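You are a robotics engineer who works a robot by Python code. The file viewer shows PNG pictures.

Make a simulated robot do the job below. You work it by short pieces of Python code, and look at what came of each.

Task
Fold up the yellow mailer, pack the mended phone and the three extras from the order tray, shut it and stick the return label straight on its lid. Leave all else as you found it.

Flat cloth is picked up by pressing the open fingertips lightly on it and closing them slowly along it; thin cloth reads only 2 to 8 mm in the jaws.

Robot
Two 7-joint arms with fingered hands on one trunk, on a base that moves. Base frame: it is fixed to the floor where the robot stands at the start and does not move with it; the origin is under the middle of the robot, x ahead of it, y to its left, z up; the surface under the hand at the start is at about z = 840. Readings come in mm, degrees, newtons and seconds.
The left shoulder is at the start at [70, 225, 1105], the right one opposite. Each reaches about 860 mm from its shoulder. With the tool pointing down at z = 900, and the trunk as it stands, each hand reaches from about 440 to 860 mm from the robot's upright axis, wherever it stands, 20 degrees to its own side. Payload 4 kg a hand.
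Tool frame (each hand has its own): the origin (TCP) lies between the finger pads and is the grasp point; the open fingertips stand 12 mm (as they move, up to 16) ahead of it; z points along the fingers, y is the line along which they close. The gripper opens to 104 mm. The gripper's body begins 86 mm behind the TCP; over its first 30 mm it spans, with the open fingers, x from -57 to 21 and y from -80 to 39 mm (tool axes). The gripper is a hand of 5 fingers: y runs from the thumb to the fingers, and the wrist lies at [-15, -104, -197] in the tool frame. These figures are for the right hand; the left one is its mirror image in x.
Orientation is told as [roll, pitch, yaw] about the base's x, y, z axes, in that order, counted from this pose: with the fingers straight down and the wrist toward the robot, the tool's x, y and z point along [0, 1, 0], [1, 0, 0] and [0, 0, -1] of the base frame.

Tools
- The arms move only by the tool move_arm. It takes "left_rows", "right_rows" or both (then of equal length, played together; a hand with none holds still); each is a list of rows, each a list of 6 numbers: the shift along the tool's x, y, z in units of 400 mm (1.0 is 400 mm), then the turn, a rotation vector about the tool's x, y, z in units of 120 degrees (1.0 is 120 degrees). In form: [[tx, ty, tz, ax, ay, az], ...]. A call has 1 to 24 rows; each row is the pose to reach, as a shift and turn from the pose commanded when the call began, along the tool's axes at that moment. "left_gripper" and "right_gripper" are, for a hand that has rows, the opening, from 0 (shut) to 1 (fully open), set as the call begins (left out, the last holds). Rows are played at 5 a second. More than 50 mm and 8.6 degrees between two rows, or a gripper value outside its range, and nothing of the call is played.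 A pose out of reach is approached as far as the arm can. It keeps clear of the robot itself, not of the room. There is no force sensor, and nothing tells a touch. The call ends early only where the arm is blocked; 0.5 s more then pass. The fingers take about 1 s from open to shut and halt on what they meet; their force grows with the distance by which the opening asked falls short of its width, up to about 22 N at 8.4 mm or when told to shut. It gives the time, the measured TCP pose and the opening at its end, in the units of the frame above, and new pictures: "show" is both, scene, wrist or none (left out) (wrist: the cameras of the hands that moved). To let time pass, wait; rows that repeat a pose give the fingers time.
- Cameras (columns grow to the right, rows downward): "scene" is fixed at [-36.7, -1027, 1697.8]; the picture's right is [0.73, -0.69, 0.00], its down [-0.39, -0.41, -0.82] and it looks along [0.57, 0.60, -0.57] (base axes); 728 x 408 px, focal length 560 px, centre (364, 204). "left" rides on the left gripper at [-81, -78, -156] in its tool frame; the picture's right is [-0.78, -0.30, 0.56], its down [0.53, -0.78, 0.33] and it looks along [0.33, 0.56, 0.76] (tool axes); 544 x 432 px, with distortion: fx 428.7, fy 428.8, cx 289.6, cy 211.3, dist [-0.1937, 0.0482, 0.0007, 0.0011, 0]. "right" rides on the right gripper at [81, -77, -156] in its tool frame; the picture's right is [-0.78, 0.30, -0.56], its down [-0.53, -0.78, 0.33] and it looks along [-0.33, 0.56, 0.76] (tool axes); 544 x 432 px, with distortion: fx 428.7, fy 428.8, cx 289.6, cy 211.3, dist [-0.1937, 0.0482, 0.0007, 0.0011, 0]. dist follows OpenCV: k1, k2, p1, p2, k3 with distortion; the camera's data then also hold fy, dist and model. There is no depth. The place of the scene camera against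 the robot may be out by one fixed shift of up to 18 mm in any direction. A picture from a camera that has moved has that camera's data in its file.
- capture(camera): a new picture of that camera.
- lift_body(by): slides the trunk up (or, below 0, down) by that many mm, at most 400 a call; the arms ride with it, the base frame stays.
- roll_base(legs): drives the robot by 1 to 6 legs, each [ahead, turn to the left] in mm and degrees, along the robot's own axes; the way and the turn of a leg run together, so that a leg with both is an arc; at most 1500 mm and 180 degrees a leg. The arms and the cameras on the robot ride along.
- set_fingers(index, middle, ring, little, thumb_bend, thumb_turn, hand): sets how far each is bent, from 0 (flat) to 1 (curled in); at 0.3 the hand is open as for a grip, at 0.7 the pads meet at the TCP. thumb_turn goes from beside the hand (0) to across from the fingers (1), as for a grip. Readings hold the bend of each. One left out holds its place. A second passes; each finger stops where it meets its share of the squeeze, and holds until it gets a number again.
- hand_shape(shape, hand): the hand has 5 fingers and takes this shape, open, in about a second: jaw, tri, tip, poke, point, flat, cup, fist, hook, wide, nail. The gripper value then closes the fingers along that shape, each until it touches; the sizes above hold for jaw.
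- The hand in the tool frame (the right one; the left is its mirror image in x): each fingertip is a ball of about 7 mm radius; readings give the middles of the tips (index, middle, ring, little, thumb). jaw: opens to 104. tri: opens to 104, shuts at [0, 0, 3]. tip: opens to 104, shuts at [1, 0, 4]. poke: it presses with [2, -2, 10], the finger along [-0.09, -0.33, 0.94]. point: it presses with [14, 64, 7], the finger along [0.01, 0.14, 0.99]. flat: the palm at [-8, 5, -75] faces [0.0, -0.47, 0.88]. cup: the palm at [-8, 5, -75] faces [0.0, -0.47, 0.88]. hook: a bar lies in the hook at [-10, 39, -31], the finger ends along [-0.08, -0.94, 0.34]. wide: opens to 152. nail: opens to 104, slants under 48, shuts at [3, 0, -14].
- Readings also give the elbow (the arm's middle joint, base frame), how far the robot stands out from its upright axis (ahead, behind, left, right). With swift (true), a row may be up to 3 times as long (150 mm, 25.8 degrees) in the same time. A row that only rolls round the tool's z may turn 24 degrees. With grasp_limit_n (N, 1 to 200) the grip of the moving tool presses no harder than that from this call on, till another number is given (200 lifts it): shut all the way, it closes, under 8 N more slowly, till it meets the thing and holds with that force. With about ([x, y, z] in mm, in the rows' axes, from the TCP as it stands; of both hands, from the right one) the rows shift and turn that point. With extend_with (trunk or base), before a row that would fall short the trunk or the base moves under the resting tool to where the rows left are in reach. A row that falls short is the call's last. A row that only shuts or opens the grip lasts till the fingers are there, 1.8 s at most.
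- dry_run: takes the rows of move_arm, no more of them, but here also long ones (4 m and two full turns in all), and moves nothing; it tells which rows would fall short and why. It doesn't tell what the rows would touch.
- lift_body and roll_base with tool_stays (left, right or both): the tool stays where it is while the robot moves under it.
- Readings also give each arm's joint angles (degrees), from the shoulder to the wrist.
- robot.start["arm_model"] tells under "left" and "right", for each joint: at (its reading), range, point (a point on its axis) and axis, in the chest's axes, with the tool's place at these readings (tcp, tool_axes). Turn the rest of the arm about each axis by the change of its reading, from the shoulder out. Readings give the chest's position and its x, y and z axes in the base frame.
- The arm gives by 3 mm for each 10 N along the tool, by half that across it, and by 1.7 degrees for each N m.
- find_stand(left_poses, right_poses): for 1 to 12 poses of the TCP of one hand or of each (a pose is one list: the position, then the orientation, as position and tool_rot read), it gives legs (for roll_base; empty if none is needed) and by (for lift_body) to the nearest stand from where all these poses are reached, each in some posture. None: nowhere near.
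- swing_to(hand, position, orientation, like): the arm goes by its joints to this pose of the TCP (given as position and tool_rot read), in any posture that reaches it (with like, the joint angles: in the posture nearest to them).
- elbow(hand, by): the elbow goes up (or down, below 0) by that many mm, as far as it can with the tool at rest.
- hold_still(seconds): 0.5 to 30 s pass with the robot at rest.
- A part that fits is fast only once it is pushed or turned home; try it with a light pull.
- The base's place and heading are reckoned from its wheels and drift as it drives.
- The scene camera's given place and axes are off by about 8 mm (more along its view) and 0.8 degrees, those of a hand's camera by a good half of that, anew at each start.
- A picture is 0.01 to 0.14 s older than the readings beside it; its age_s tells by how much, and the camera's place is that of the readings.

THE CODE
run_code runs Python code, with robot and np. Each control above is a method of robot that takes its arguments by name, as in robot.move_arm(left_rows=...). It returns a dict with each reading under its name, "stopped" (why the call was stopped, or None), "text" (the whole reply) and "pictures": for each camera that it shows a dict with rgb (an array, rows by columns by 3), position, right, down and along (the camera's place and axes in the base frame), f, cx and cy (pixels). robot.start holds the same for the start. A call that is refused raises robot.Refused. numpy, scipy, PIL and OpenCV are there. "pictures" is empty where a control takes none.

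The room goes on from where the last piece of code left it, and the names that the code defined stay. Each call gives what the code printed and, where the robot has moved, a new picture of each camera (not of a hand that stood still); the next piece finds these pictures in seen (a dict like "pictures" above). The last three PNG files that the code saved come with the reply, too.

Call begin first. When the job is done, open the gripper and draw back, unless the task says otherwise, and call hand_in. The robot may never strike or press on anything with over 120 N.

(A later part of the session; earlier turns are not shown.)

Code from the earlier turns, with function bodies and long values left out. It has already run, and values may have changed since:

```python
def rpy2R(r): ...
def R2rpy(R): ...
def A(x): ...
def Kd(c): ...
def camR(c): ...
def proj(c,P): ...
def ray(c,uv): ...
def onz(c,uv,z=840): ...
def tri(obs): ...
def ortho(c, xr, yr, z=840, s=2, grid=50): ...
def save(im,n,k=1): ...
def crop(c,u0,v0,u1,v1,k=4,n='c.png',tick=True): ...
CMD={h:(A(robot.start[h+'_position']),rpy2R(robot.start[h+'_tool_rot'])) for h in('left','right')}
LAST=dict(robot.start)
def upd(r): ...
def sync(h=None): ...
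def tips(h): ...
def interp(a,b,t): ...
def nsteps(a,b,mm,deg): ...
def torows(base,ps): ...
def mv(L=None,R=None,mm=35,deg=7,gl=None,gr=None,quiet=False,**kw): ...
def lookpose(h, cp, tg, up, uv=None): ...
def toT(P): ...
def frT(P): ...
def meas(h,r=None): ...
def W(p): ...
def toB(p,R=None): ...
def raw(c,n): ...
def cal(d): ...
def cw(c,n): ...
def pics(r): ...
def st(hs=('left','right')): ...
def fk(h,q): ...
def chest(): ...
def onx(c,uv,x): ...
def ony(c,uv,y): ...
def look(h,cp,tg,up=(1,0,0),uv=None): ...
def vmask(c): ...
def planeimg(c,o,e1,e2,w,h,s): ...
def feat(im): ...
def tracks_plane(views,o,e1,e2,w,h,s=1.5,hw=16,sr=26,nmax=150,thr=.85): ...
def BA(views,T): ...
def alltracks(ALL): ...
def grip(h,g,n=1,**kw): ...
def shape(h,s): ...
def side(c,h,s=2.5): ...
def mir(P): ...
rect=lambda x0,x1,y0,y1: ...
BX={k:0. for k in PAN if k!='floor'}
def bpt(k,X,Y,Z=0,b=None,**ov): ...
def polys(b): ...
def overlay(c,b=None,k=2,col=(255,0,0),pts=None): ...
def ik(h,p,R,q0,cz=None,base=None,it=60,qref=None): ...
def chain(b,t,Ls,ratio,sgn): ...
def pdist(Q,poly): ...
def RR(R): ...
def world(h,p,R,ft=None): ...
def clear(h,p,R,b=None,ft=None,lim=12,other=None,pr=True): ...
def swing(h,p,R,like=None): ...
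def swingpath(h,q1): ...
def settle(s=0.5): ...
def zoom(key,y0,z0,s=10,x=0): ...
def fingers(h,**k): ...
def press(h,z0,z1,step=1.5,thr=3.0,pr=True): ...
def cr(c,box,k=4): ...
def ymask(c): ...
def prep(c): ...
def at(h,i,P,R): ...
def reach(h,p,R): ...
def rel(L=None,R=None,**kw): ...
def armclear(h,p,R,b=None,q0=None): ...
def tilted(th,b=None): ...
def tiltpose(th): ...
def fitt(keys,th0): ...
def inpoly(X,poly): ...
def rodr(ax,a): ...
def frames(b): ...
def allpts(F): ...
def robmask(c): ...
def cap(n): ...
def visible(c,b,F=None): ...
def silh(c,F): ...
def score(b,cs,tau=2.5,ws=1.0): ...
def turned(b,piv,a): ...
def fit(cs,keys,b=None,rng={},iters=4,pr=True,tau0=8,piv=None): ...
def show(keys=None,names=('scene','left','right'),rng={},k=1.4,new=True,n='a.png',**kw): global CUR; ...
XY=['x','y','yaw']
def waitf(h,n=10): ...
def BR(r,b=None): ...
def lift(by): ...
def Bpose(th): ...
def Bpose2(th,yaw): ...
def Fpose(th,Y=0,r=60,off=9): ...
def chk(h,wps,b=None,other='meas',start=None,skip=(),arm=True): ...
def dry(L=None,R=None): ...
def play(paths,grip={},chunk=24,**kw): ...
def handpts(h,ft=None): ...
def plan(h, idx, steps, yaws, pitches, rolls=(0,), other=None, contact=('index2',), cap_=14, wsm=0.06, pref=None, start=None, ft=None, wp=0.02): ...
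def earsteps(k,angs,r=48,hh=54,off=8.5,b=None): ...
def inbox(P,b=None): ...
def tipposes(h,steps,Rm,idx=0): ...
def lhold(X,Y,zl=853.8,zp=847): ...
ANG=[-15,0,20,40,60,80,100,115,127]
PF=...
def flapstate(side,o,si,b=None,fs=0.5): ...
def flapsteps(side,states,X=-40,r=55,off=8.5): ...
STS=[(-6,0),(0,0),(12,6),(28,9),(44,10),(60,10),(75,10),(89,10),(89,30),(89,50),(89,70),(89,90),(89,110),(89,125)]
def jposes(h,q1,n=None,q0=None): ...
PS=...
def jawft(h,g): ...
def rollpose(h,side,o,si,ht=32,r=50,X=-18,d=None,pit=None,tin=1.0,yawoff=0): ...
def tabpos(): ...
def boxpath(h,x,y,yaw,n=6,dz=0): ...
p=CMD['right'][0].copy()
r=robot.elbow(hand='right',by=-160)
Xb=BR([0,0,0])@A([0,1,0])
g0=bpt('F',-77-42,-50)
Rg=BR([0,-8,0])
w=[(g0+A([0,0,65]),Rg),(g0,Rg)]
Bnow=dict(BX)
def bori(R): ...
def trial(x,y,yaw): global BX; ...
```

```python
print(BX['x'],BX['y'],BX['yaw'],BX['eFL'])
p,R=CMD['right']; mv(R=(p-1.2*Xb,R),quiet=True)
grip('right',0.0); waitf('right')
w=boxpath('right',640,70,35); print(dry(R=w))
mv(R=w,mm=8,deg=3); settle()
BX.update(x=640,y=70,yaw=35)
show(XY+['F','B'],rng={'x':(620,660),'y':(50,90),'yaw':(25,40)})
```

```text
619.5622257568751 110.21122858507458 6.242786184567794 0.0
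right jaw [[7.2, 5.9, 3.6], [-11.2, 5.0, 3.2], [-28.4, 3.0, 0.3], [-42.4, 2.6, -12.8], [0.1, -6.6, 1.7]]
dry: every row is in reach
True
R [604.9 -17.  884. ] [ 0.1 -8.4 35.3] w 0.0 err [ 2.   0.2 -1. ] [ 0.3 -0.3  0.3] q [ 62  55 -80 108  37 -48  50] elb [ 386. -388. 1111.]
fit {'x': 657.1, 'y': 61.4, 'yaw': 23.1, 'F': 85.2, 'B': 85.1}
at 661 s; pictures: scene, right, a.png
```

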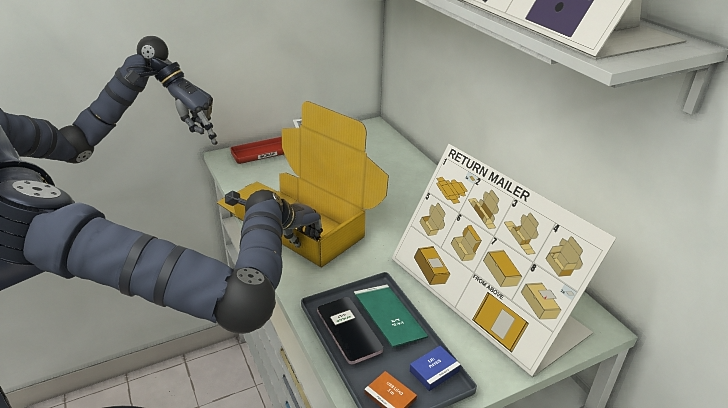

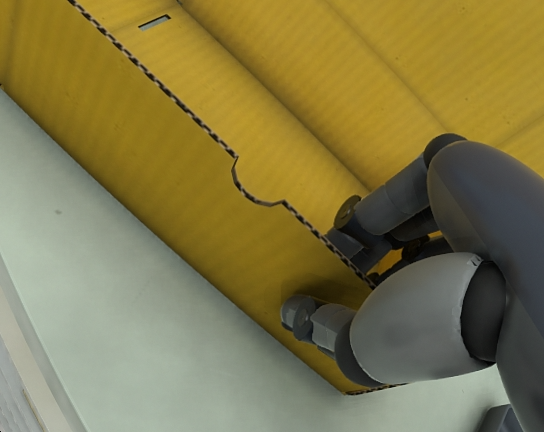

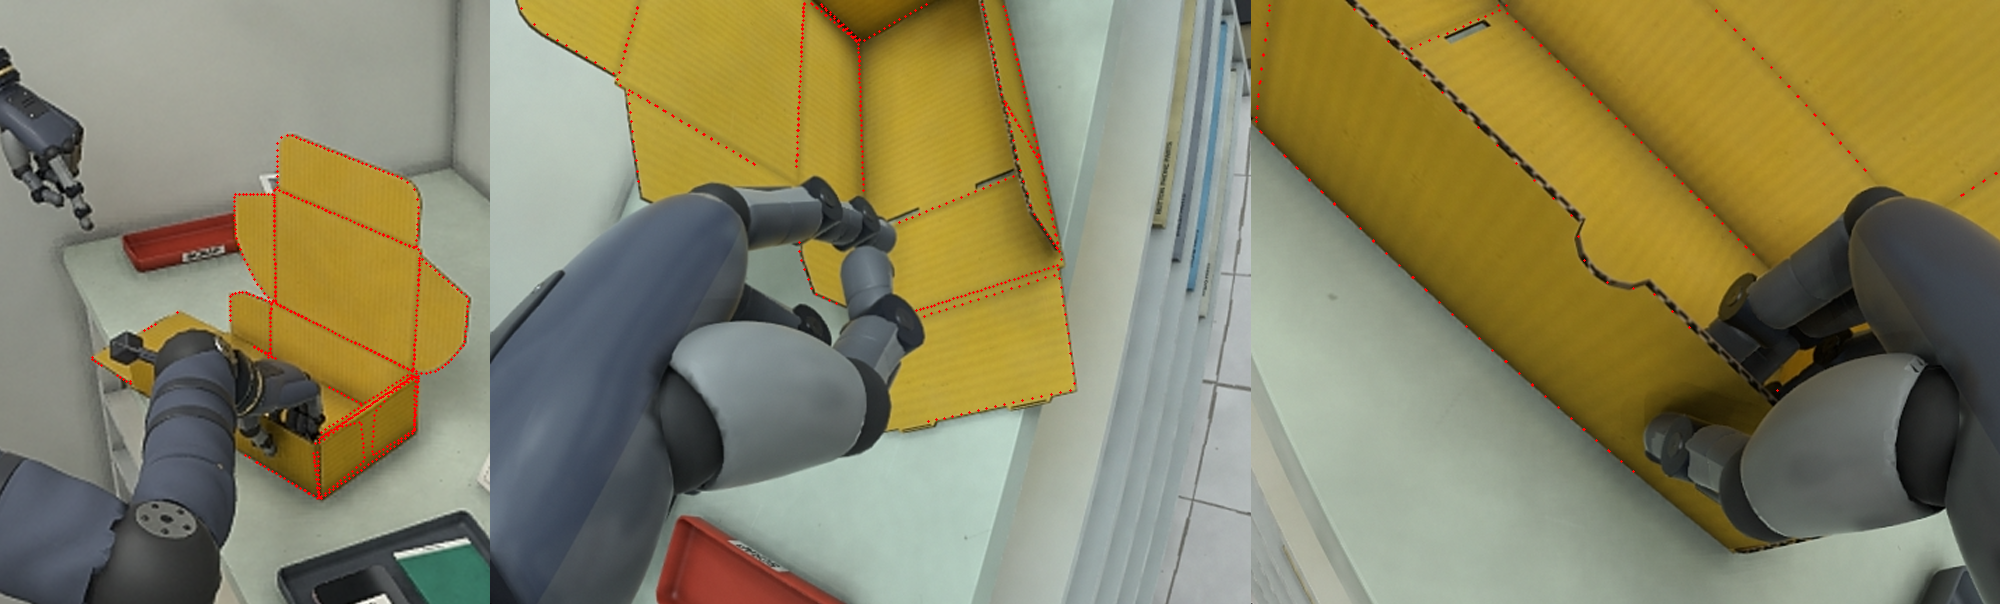

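```python
w=boxpath('right',638,72,35); print(dry(R=w))
mv(R=w,mm=8,deg=3); settle()
BX.update(x=638,y=72,yaw=35)
show(XY+['F','B'],rng={'x':(620,660),'y':(50,90),'yaw':(25,40)})
z0=CMD['right'][0][2]
press('right',z0-2,z0-10,2,6)
show(XY+['F','B'])
```

```text
dry: every row is in reach
True
R [604.8 -15.3 884.9] [ 0.  -8.4 47.2] w 0.0 err [ 3.5  0.8 -0.1] [ 0.3 -0.3  0.2] q [ 65  56 -83 105  51 -38  31] elb [ 383. -394. 1126.]
fit {'x': 631.7, 'y': 74.2, 'yaw': 37.6, 'F': 87.0, 'B': 84.7}
883.0:2.4 881.0:4.2 879.0:5.7 877.0:7.4 
R [604.5 -15.4 884.4] [ 0.  -8.9 47.2] w 0.0 err [3.3 0.7 7.4] [ 0.7 -0.6  0.2] q [ 64  56 -83 104  50 -38  31] elb [ 384. -395. 1123.]
fit {'x': 631.0, 'y': 73.8, 'yaw': 37.8, 'F': 86.7, 'B': 84.9}
at 667 s; pictures: scene, right, a.png
```

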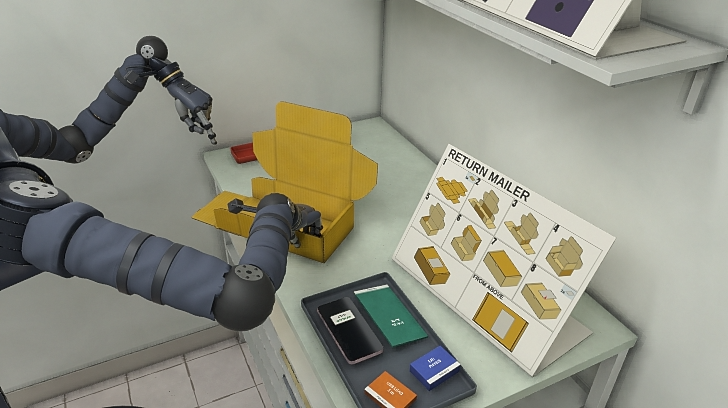

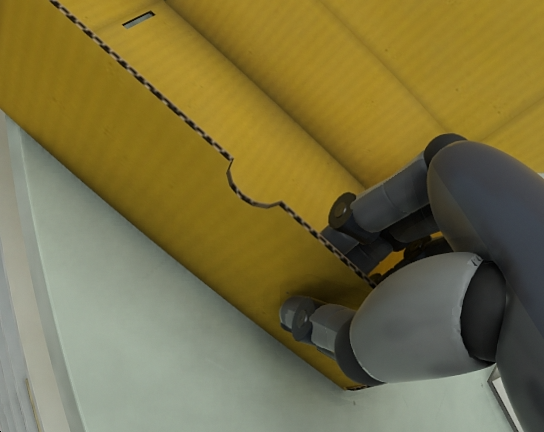

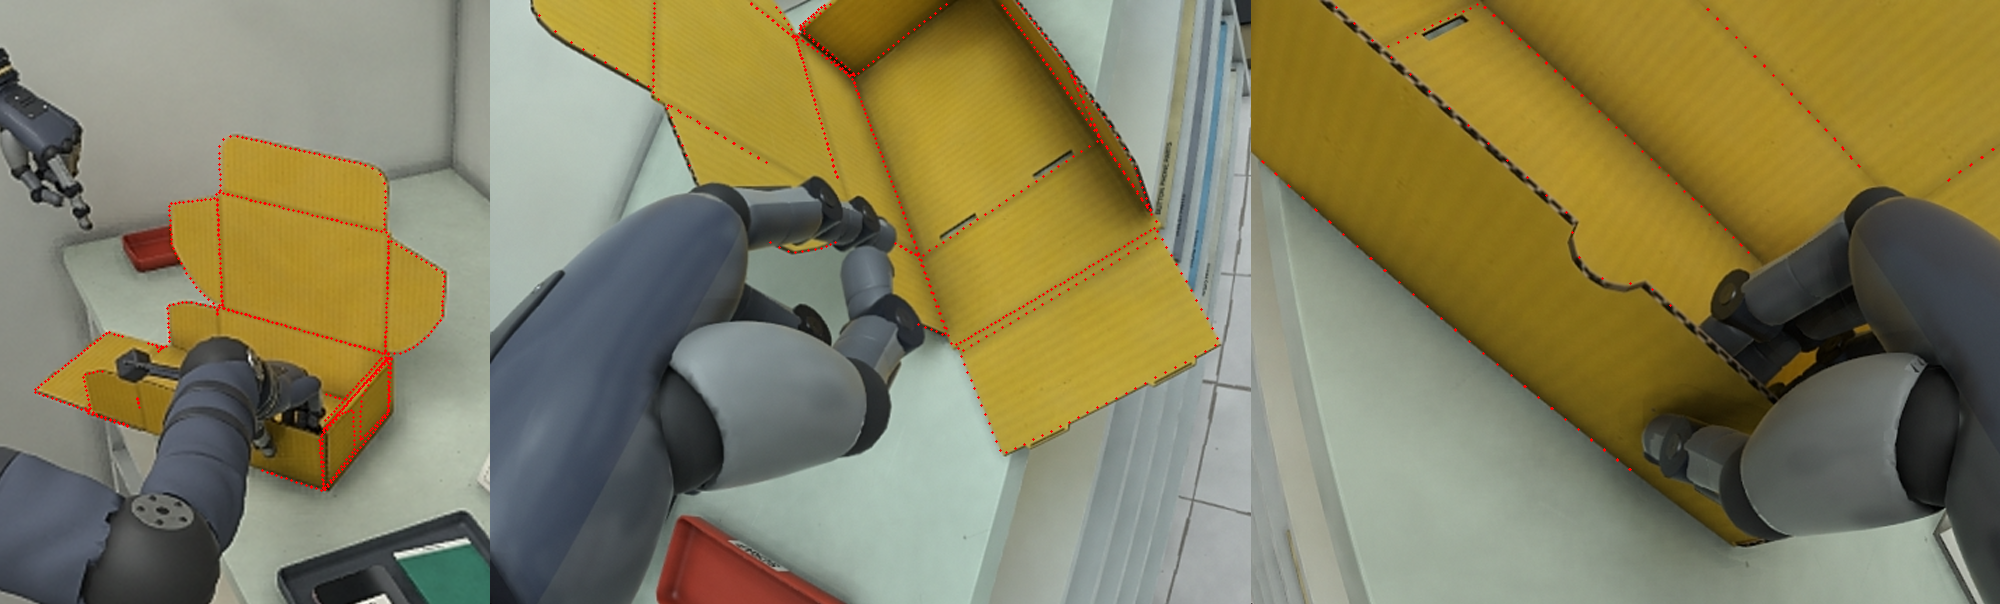

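```python
Xb=BR([0,0,0])@A([0,1,0]); Yb=BR([0,0,0])@A([1,0,0])
OT=meas('right')
PBL=plan('left',0,earsteps('eBL',ANG,r=55,hh=18),range(-110,-39,10),range(-50,11,10),(-30,-15,0,15),other=OT,pref=(0,-25,-70))
a0=PBL[0]
wl=[(A([500,330,960]),a0[1]),(a0[0]+25*Yb+8*Xb+A([0,0,50]),a0[1]),(a0[0]+A([0,0,10]),a0[1]),a0]
chk('left',wl); print(dry(L=wl+PBL[1:]))
```

```text
0 (-30, -10, -70) [564 310 841] table/index2:10 |q [ 46  12 -10  45  70 -82 -47] e 0 [ 219  370 1000]
1 (-30, -10, -70) [550 305 842] eBL/index2:0 table/index2:12 oL/index2:12 |q [ 43  13 -10  52  70 -83 -44] e 0 [204 370 985]
2 (-30, -10, -70) [535 293 844] eBL/index2:0 oL/index2:11 table/index2:13 |q [ 38  13  -9  60  69 -84 -40] e 0 [186 368 969]
3 (-30, -10, -60) [518 268 846] eBL/index2:0 oL/index2:12 |q [ 28  13  -9  78  64 -77 -25] e 0 [140 354 933]
4 (-30, -10, -50) [510 239 847] eBL/index2:0 oL/index2:13 |q [ 20  11  -9  90  55 -71 -12] e 0 [107 333 911]
5 (-30, -10, -40) [509 210 848] eBL/index2:0 |q [ 15   7 -11  98  42 -66   1] e 0 [ 87 302 896]
6 (-15, -20, -40) [522 194 841] eBL/index2:0 |q [  9   4 -17 103  22 -54   0] e 0 [ 66 274 887]
7 (-15, -20, -40) [532 184 841] eBL/index2:0 |q [ 11   2 -18 101  20 -54   1] e 1 [ 76 266 888]
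8 (-15, -20, -40) [542 178 840] eBL/index2:0 floor/index2:14 |q [ 12   1 -19  99  20 -53   1] e 0 [ 86 262 890]
chk l table/index2:10@[564 310 841] | eBL/index2:13@[564 310 851] ikerr 1 elbv 428 q [ 46  12  -9  45  69 -82 -47]
dry: every row is in reach
True
at 667 s; pictures: scene
```

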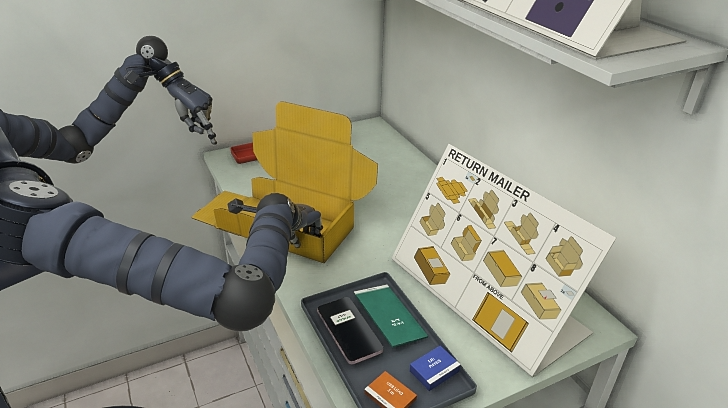

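```python
mv(L=wl[:2],mm=30); mv(L=wl[2:],mm=12); settle()
print(inbox(tips('left')[0]))
mv(L=PBL[1:5],mm=7,deg=4); settle()
BX['eBL']=60
show(XY+['F','B','eBL'],rng={'eBL':(20,80)})
```

```text
L [553.9 334.9 891.5] [-29.8 -10.1 -32.3] w 0.0 err [-0.6  0.2  0.4] [ 0.1 -0.2 -0.1] q [ 48  17 -12  52  74 -87 -40] elb [ 213.  394. 1008.]
L [563.8 311.6 840.8] [-29.8 -10.1 -32.2] w 0.0 err [ 0.3  1.5 -0.3] [ 0.1 -0.2  0. ] q [ 47  13 -13  45  72 -81 -46] elb [ 219.  377. 1001.]
[101.8 167.2  15.7]
L [508.9 239.1 846.2] [-30.1 -10.2 -11.8] w 95.9 err [-0.7  0.1 -0.8] [-0.1 -0.2  0.4] q [ 20  13 -11  90  56 -69 -11] elb [105. 339. 911.]
fit {'x': 632.6, 'y': 73.5, 'yaw': 38.0, 'F': 85.5, 'B': 85.7, 'eBL': 60.0}
at 677 s; pictures: scene, left, a.png
```

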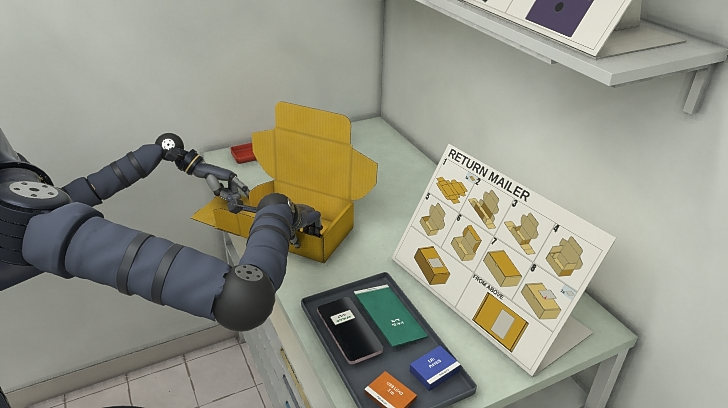

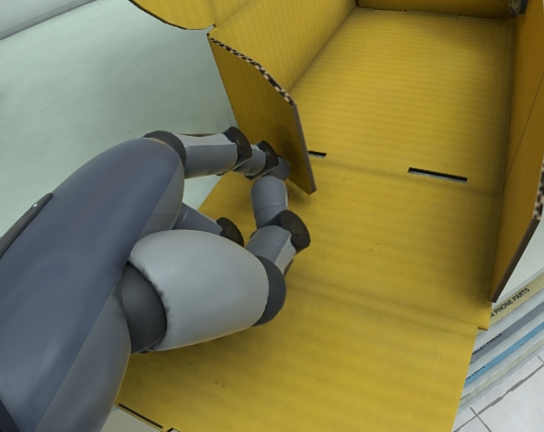

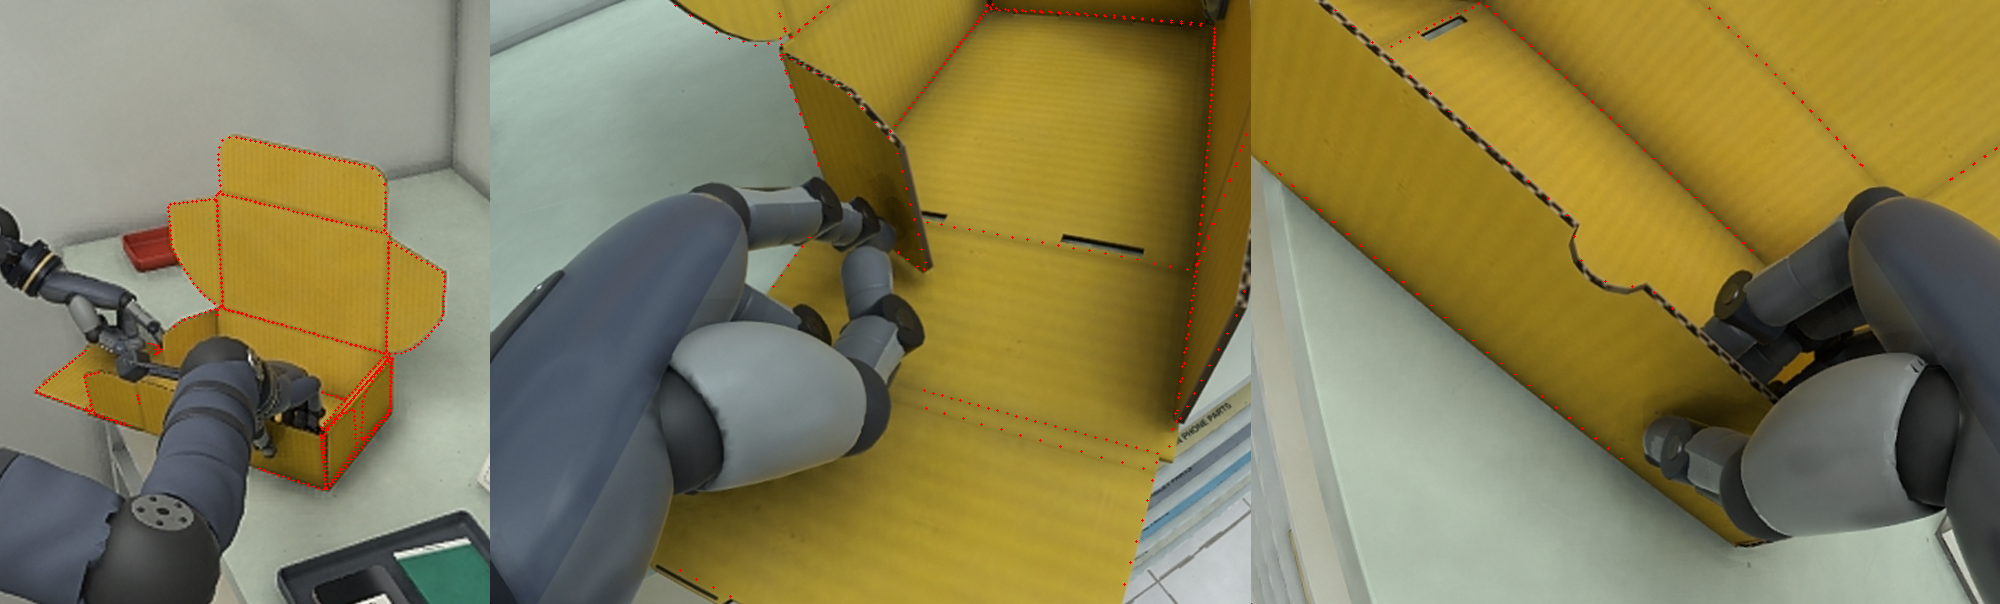

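```python
mv(L=PBL[5:],mm=6,deg=4); settle()
BX['eBL']=127
show(XY+['F','B','eBL'],rng={'eBL':(100,140)},n='b.png')
mv(L=PBL[7:3:-1],mm=8,deg=4); settle()
BX['eBL']=90
show(XY+['F','B','eBL'],rng={'eBL':(65,110)})
```

```text
L [539.6 178.8 839.5] [-15.  -19.9  -2.1] w 96.0 err [-2.5  0.5 -0.8] [0.  0.1 0.1] q [ 18  13 -30  99  20 -49  17] elb [ 94. 330. 903.]
fit {'x': 630.7, 'y': 72.9, 'yaw': 38.0, 'F': 86.0, 'B': 85.4, 'eBL': 124.8}
L [509.2 238.4 846.4] [-29.8 -10.1 -12.2] w 95.9 err [-0.4 -0.7 -0.6] [ 0.2 -0.1  0. ] q [ 25  25 -26  90  66 -57  -3] elb [ 98. 404. 941.]
fit {'x': 631.4, 'y': 72.7, 'yaw': 37.9, 'F': 86.5, 'B': 85.7, 'eBL': 86.6}
at 685 s; pictures: scene, left, b.png, a.png
```

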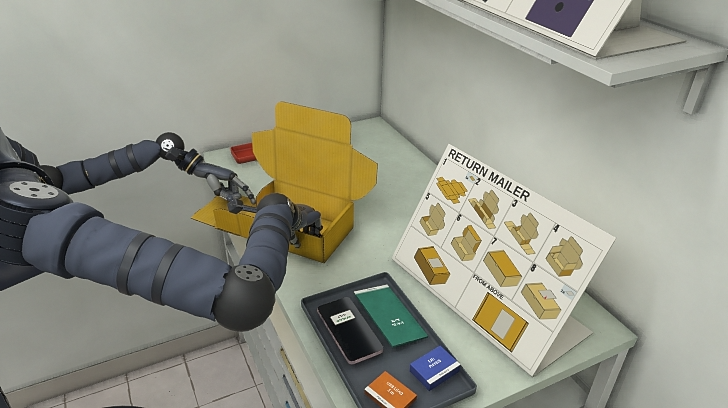

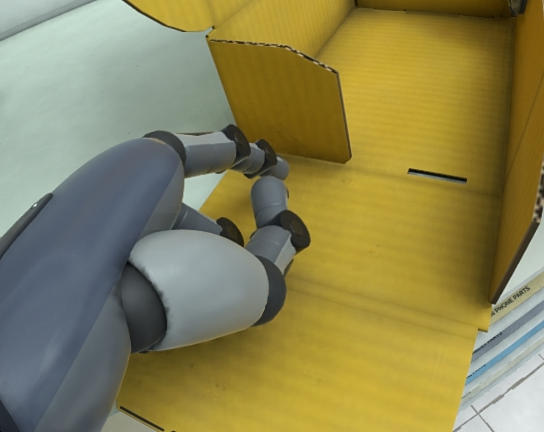

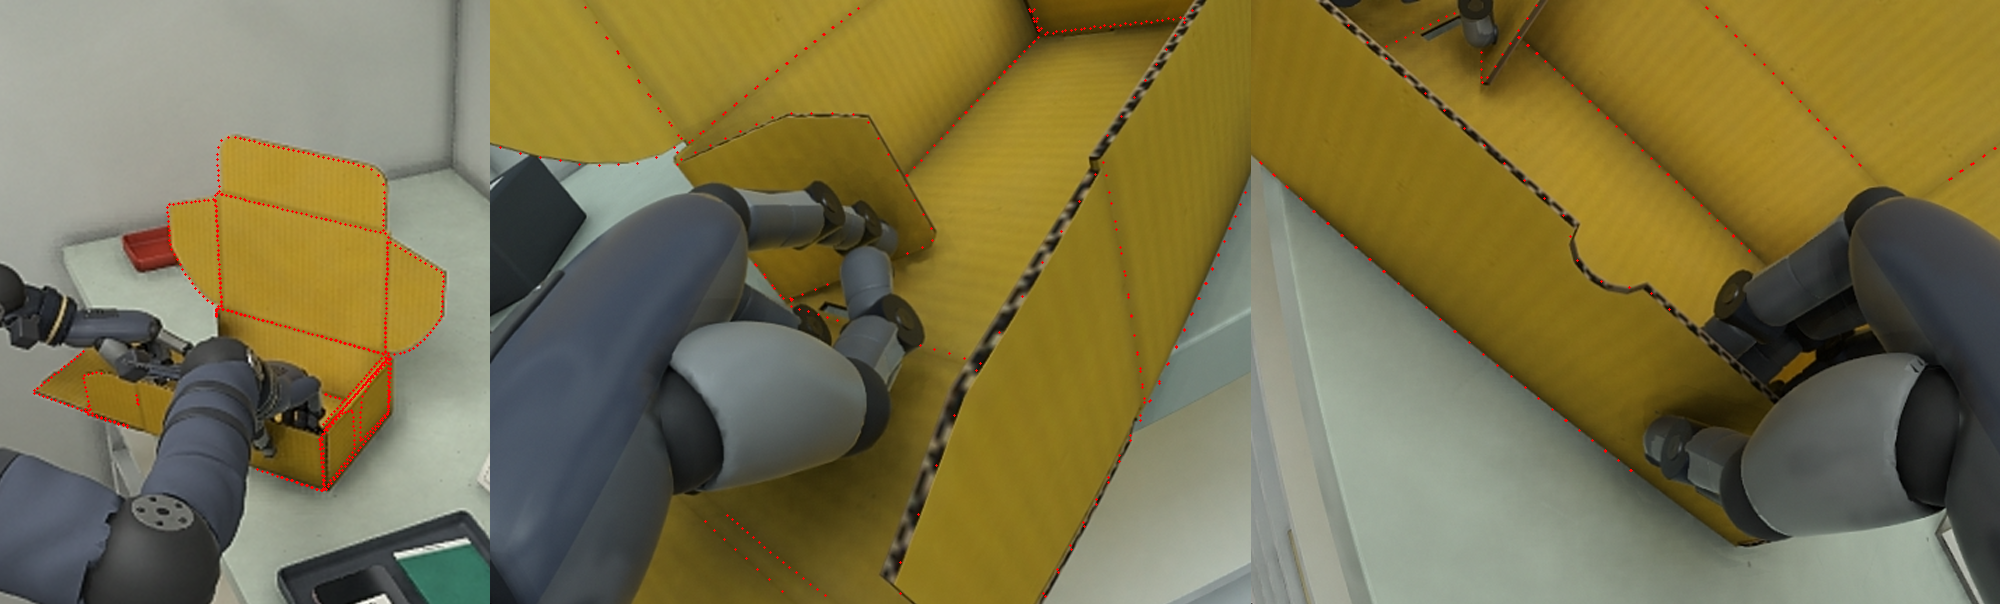

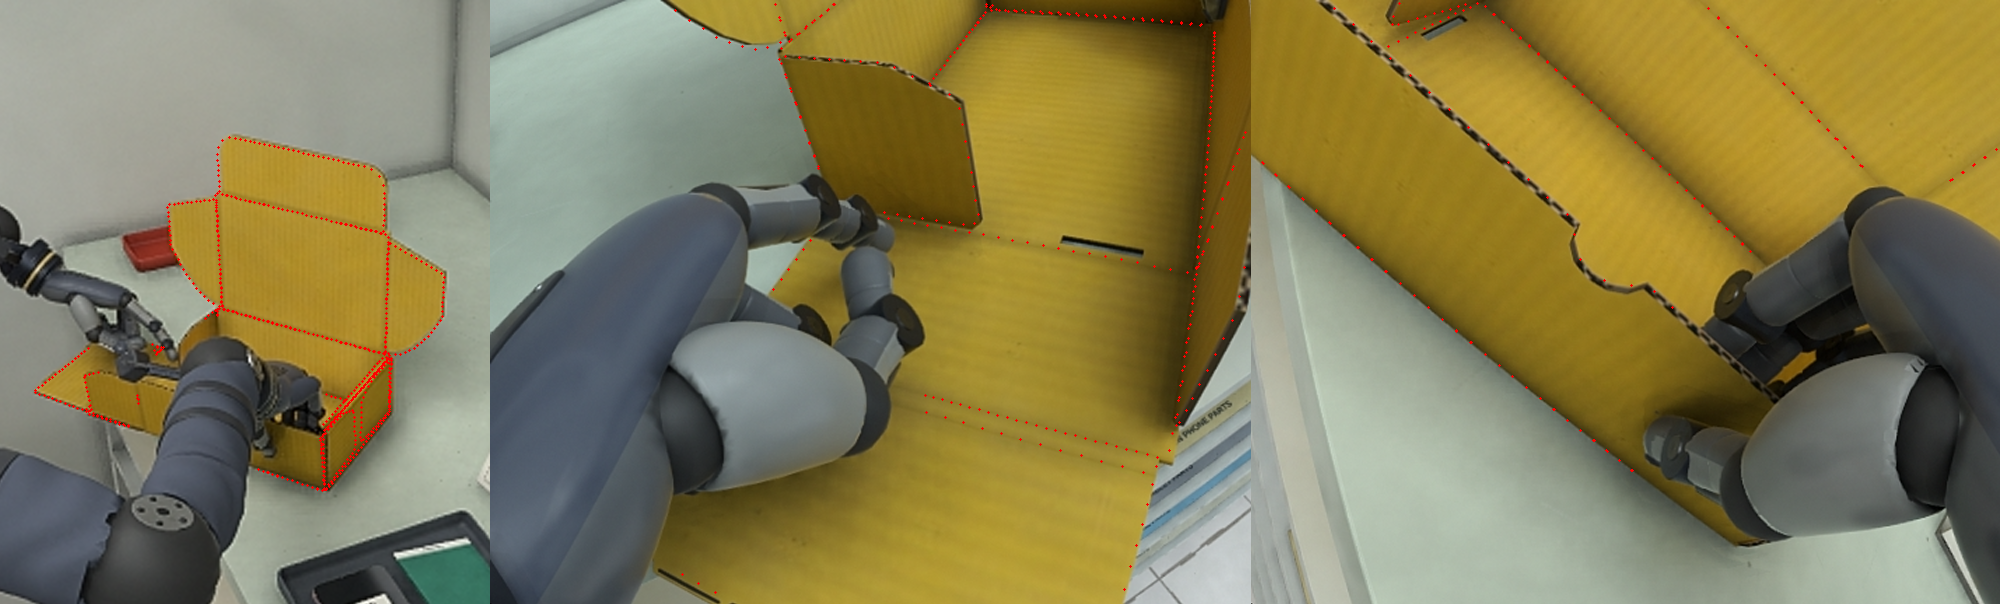

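```python
OT=meas('right')
PFL=plan('left',0,earsteps('eFL',ANG,r=55,hh=18),range(-60,-9,10),range(-40,11,10),(-30,-15,0,15),other=OT,pref=(-15,-20,-35))
a0=PFL[0]; p,R=CMD['left']
wl=[(p+15*Yb+A([0,0,30]),R),(bpt('floor',-60,275,45),a0[1]),(a0[0]+40*Yb-10*Xb+A([0,0,15]),a0[1]),a0]
chk('left',wl); print(dry(L=wl+PFL[1:]))
```

```text
0 (-15, -40, -10) [405 132 815]  |q [-34 -23 -20 111 -87  -9  70] e 0 [-107   62  946]
1 (-15, -40, -10) [413 143 816] eFL/index2:0 oL/index2:12 |q [-31 -21 -19 111 -76 -11  61] e 0 [-100   76  935]
2 (-15, -40, -10) [428 155 817] eFL/index2:0 oL/index2:10 |q [-27 -17 -20 110 -69 -15  58] e 0 [-88 100 918]
3 (-15, -40, -10) [447 160 818] eFL/index2:0 oL/index2:11 iL/middle0:13 sL/middle0:13 |q [-23 -16 -20 108 -65 -17  56] e 0 [-70 112 908]
4 (-15, -20, -10) [455 153 837] eFL/index2:0 oL/index2:12 |q [ -9 -10 -27 115 -33 -55  37] e 0 [-14 161 885]
5 (-30, -10, -10) [471 143 845] eFL/index2:0 oL/index2:13 |q [ -4  -9 -21 115  -9 -59  35] e 0 [ 11 181 881]
6 (-30, -10, -20) [483 140 846] eFL/index2:0 floor/index2:13 oL/index2:13 |q [  2  -3 -21 112   6 -60  29] e 0 [ 33 224 878]
7 (-30, -10, -40) [490 149 845] eFL/index2:0 floor/index2:13 |q [ 12   9 -22 104  35 -61  13] e 0 [ 71 305 891]
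8 (-30, -10, -50) [496 148 845] eFL/index2:0 floor/index2:13 |q [ 18  12 -24  98  48 -62   3] e 0 [ 96 329 904]
chk l eFL/index2:14@[405 132 815] ikerr 0 elbv 418 q [-34 -23 -20 111 -87  -9  70]
dry: every row is in reach
True
at 685 s; pictures: scene
```

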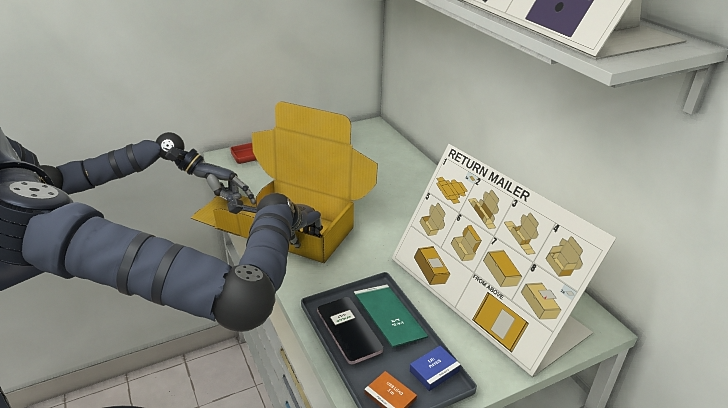

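```python
PFL=plan('left',0,earsteps('eFL',ANG,r=55,hh=18),range(-60,-24,5),range(-40,11,10),(-30,-15,0,15,30),other=OT,pref=(-15,-20,-35),cap_=12)
a0=PFL[0]; p,R=CMD['left']
wl=[(p+15*Yb+A([0,0,30]),R),(bpt('floor',-60,275,45),a0[1]),(a0[0]+40*Yb-10*Xb+A([0,0,15]),a0[1]),a0]
chk('left',wl); print(dry(L=wl+PFL[1:]))
```

```text
0 (15, -40, -35) [400 152 820]  |q [-32 -17 -23 113 -73 -15  37] e 0 [-112   91  931]
1 (15, -40, -35) [408 164 821] eFL/index2:0 oL/index2:12 |q [-29 -15 -23 113 -68 -17  34] e 1 [-104  109  920]
2 (15, -40, -35) [424 176 822] eFL/index2:0 oL/index2:10 |q [-25 -12 -23 112 -62 -20  32] e 0 [-89 128 907]
3 (0, -40, -30) [444 177 821] eFL/index2:0 iL/ring0:10 oL/thumb2:10 |q [-18  -3 -24 112 -41 -23  32] e 0 [-72 189 887]
4 (0, -30, -25) [456 170 830] eFL/index2:0 oL/thumb1:6 |q [-12  -6 -28 114 -37 -43  27] e 0 [-33 178 883]
5 (-15, -20, -25) [471 161 838] eFL/index2:0 |q [ -3  -1 -24 115  -8 -54  23] e 0 [  6 223 876]
6 (-30, -10, -30) [482 151 846] eFL/index2:0 |q [  6   4 -20 110  21 -61  20] e 0 [ 46 267 881]
7 (-30, -10, -35) [489 143 845] eFL/index2:0 |q [  9   5 -21 107  27 -61  16] e 0 [ 61 279 885]
8 (-30, -10, -45) [495 143 845] eFL/index2:0 |q [ 15   9 -23 101  40 -62   8] e 0 [ 84 309 895]
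chk l eFL/index2:14@[400 152 820] ikerr 0 elbv 420 q [-30 -13 -26 113 -75 -20  42]
dry: every row is in reach
True
at 685 s; pictures: scene
```

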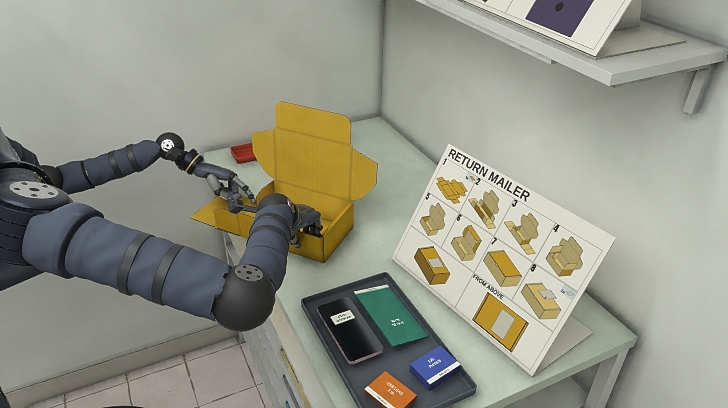

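```python
mv(L=wl[:3],mm=20,deg=5); mv(L=wl[3:],mm=12); settle()
print(inbox(tips('left')[0]))
mv(L=PFL[1:5],mm=7,deg=4); settle()
BX['eFL']=60
show(XY+['F','eFL'],rng={'eFL':(20,80)})
```

```text
L [367.9 178.  834.7] [ 14.9 -39.7   3. ] w 95.9 err [ 0.4  0.  -0.5] [-0.1  0.3 -0. ] q [-22  12 -40 121 -70 -42  54] elb [-118.  255.  900.]
L [399.5 153.5 819.3] [ 14.9 -39.7   3.1] w 95.9 err [-0.5  1.  -0.9] [-0.1  0.3  0.1] q [-13  11 -47 113 -70 -49  58] elb [-68. 265. 885.]
[-100.1  167.6   15.5]
L [456.7 170.2 830.6] [  0.1 -29.9  12.7] w 95.9 err [ 0.3 -0.2  0.1] [ 0.1  0.1 -0.2] q [  2  12 -45 114 -39 -58  52] elb [  5. 297. 881.]
fit {'x': 630.8, 'y': 73.5, 'yaw': 38.3, 'F': 86.4, 'eFL': 62.3}
at 695 s; pictures: scene, left, a.png
```

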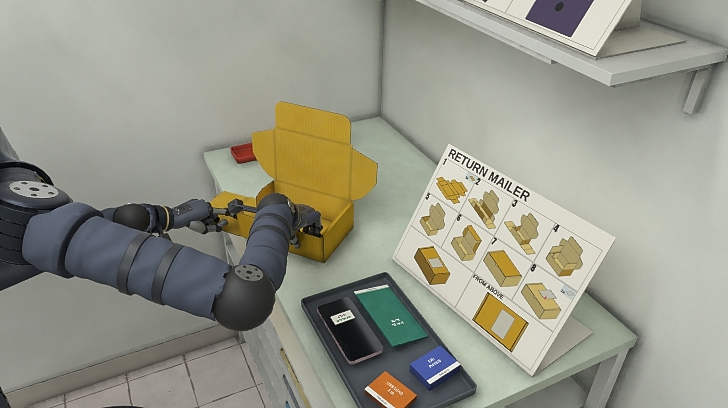

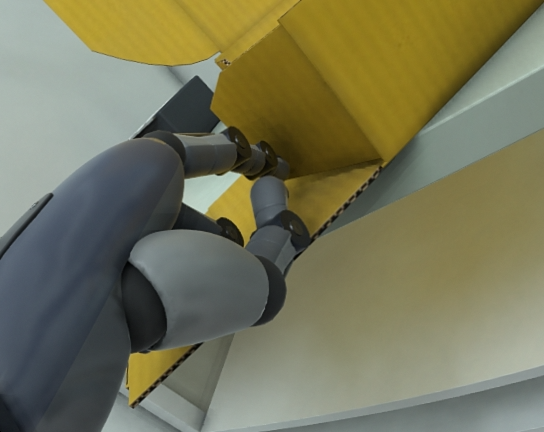

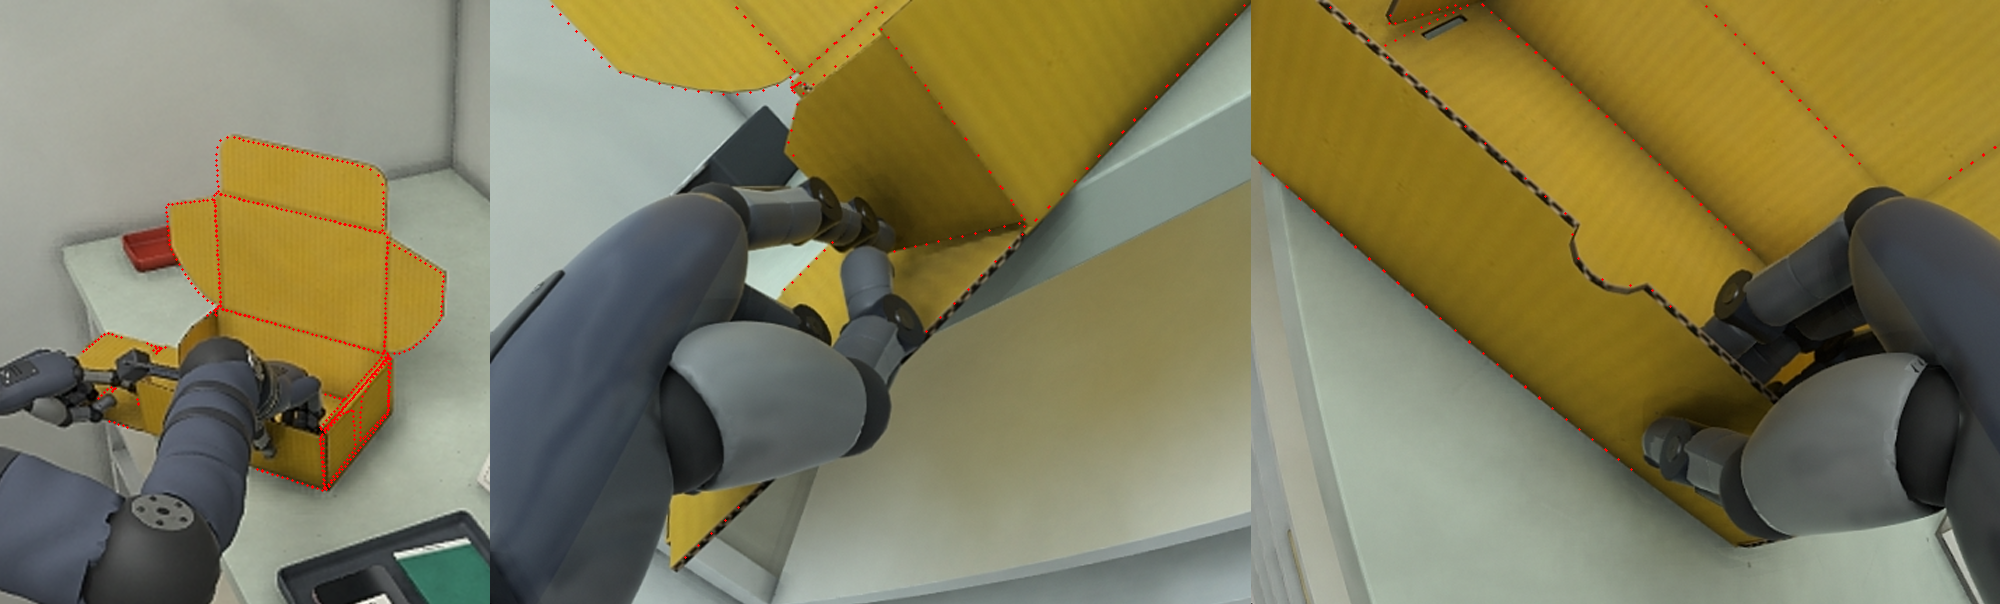

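```python
mv(L=PFL[5:],mm=6,deg=4); settle()
p,R=PFL[-1]
mv(L=[PFL[7],(PFL[6][0]+5*Yb,PFL[7][1]),(PFL[6][0]+70*Yb+A([0,0,40]),BR([0,-20,-55]))],mm=12,deg=4); settle()
BX['eFL']=90
show(XY+['F','B','eFL','eBL'],rng={'eFL':(65,110)})
print(STS); print([bori(p[1]) for p in PS][:3])
```

```text
L [494.5 144.2 845.8] [-30.  -10.2  -6.6] w 95.9 err [-0.2  1.5  0.7] [-0.  -0.2  0.5] q [ 26  26 -44 101  45 -47  27] elb [105. 404. 942.]
L [436.4 206.  885.3] [  0.1 -20.1 -16.8] w 0.0 err [-2.5  0.1 -0.2] [ 0.1 -0.1 -0. ] q [ 19  38 -44 125  19 -55  27] elb [ 43. 449. 960.]
fit {'x': 631.4, 'y': 73.4, 'yaw': 38.5, 'F': 85.8, 'B': 85.5, 'eFL': 86.6, 'eBL': 85.5}
[(-6, 0), (0, 0), (12, 6), (28, 9), (44, 10), (60, 10), (75, 10), (89, 10), (89, 30), (89, 50), (89, 70), (89, 90), (89, 110), (89, 125)]
[array([ -0., -58.,  -8.]), array([ -0., -58.,  -8.]), array([ -0., -58.,  -8.])]
at 703 s; pictures: scene, left, a.png
```

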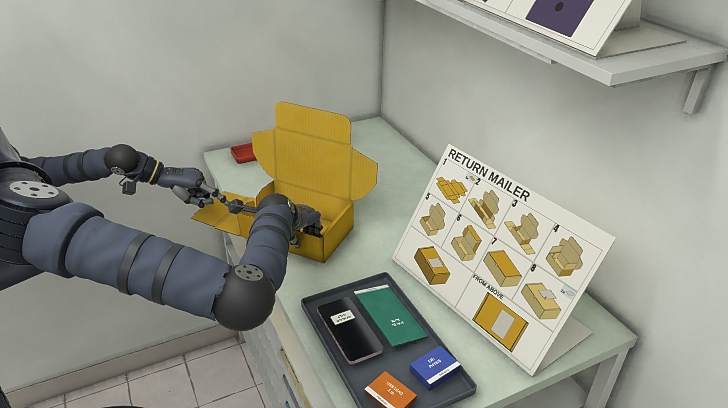

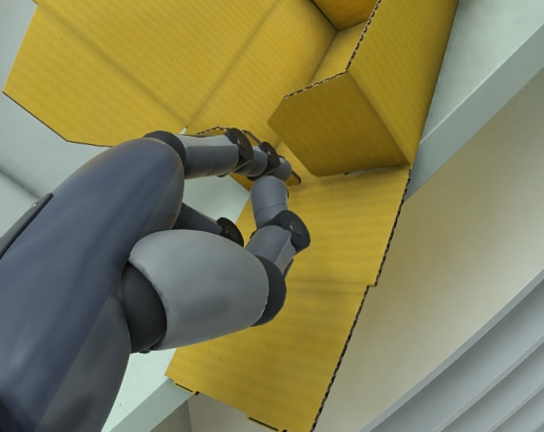

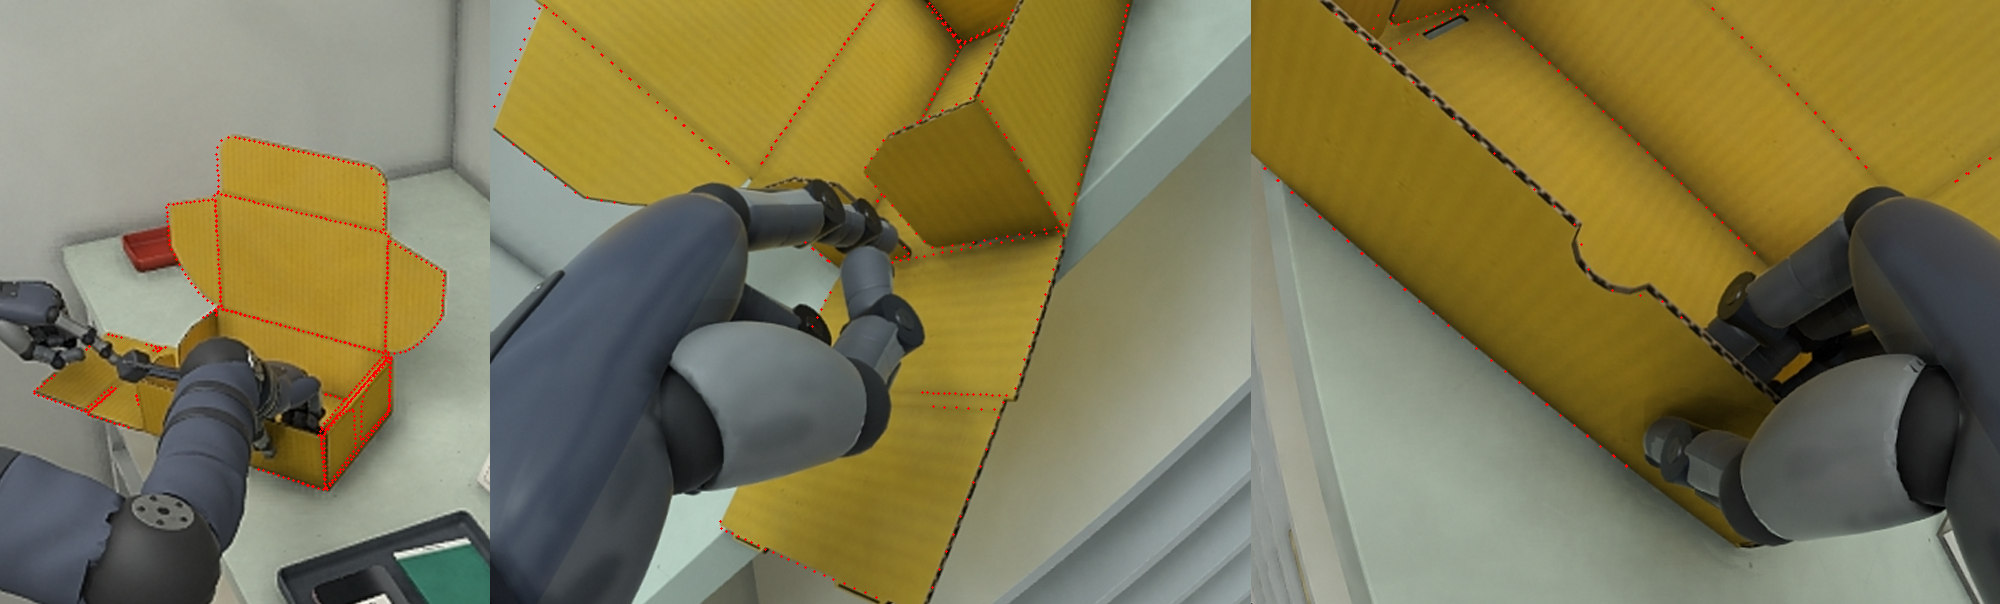

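```python
Xb=BR([0,0,0])@A([0,1,0]); Yb=BR([0,0,0])@A([1,0,0]); OT=meas('right')
PSL=plan('left',0,flapsteps('L',STS,X=-42),range(-80,-34,5),range(-66,15,4),(0,),other=OT,start=(0,-58,-48),pref=(0,-30,-58))
a0=PSL[0]; p,R=CMD['left']
wl=[(p+85*Yb-25*Xb+A([0,0,10]),BR([0,-35,-50])),(a0[0]+50*Yb-35*Xb+A([0,0,50]),a0[1]),(a0[0]+50*Yb-35*Xb-A([0,0,4]),a0[1]),(a0[0]-A([0,0,4]),a0[1])]
chk('left',wl); print(dry(L=wl+PSL[1:]))
```

```text
0 (0, -66, -70) [425 272 763] iL/index1:3 |q [  8  36 -45  70   8  52  25] e 0 [ -3 424 935]
1 (0, -46, -65) [406 280 789] iL/index1:-7 |q [  1  49 -42  99  12  16  25] e 0 [-50 471 980]
2 (0, -66, -65) [423 270 812] iL/index1:-5 |q [  0  38 -37  87  11  40  21] e 0 [-40 428 941]
3 (0, -66, -70) [434 260 852] iL/index1:-1 |q [  5  43 -40  92  10  37  27] e 0 [-27 452 958]
4 (0, -66, -70) [449 242 885] iL/index2:0 |q [  7  42 -40  98  10  30  27] e 0 [-19 452 958]
5 (0, -66, -70) [469 217 908] iL/index2:0 |q [ 10  40 -41 101  10  23  27] e 0 [ -2 445 951]
6 (0, -58, -65) [481 193 926] iL/index2:0 |q [  9  36 -39 111  10   2  24] e 0 [  4 431 940]
7 (0, -46, -60) [490 168 939] iL/index2:0 |q [ 13  30 -39 119   9 -26  23] e 0 [ 34 410 928]
8 (0, -38, -60) [497 154 942] iL/index2:0 |q [ 21  29 -43 119  13 -39  24] e 0 [ 71 411 936]
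9 (0, -30, -60) [504 142 939] iL/index2:0 |q [ 27  26 -46 118  17 -51  23] e 0 [107 406 945]
10 (0, -18, -60) [507 134 936] iL/index2:0 |q [ 36  22 -49 114  25 -66  23] e 0 [154 397 963]
11 (0, -6, -60) [509 129 930] iL/index2:1 |q [ 43  17 -51 107  32 -78  22] e 0 [194 382 983]
12 (0, 6, -55) [507 124 923] iL/index2:1 |q [ 48  11 -52 100  34 -90  26] e 0 [227 356 999]
13 (0, 14, -50) [503 121 917] iL/index2:1 F/thumb1:9 sL/thumb1:11 |q [ 50   7 -52  94  35 -97  30] e 0 [ 243  338 1007]
chk l iL/index1:6@[425 272 759] ikerr 0 elbv 462 q [  2  28 -28  69 -12  53  36]
dry: every row is in reach
True
at 703 s; pictures: scene
```

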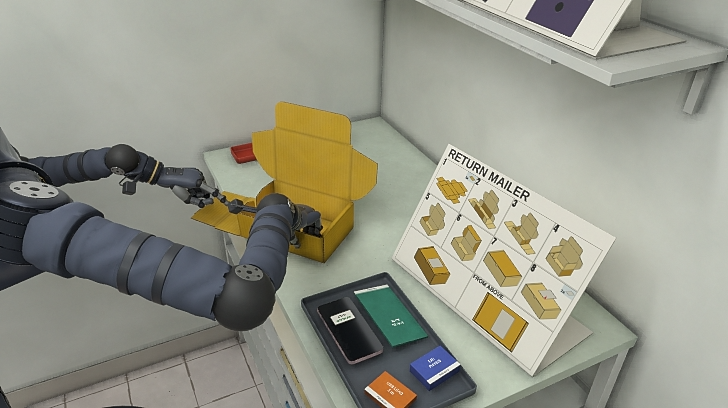

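```python
FS=flapsteps('L',STS,X=-42)
PSL[1]=at('left',0,FS[1][0],BR([0,-66,-70]))
mv(L=wl[:3],mm=20,deg=5); mv(L=wl[3:],mm=10); settle()
print(inbox(tips('left')[0]))
show(n='b.png')
mv(L=PSL[0:5],mm=7,deg=4); settle()
BX.update({k:FS[4][1][k] for k in ('oL','sL','iL')})
show(XY+['oL','sL'],rng={'oL':(20,60)})
```

```text
L [366.5 291.5 758.4] [  0.5 -66.1 -31.7] w 0.0 err [-0.4  2.4 -0.1] [ 0.1 -0.2  0.3] q [ -7  33 -24  75 -10  57  35] elb [-67. 392. 927.]
L [424.7 271.7 759.1] [  0.4 -65.9 -31.7] w 0.0 err [-0.7 -0.   0.6] [ 0.2 -0.   0.2] q [  2  28 -28  70 -12  53  36] elb [-18. 384. 910.]
[-42.4 254.8 -26.5]
L [449.1 244.8 885.7] [  0.1 -65.9 -31.4] w 96.2 err [-0.2  3.1  1.2] [0.1 0.1 0.2] q [  1  36 -29  98 -11  30  44] elb [-32. 419. 935.]
fit {'x': 633.1, 'y': 75.1, 'yaw': 38.3, 'oL': 42.6, 'sL': 6.0}
at 715 s; pictures: scene, left, b.png, a.png
```

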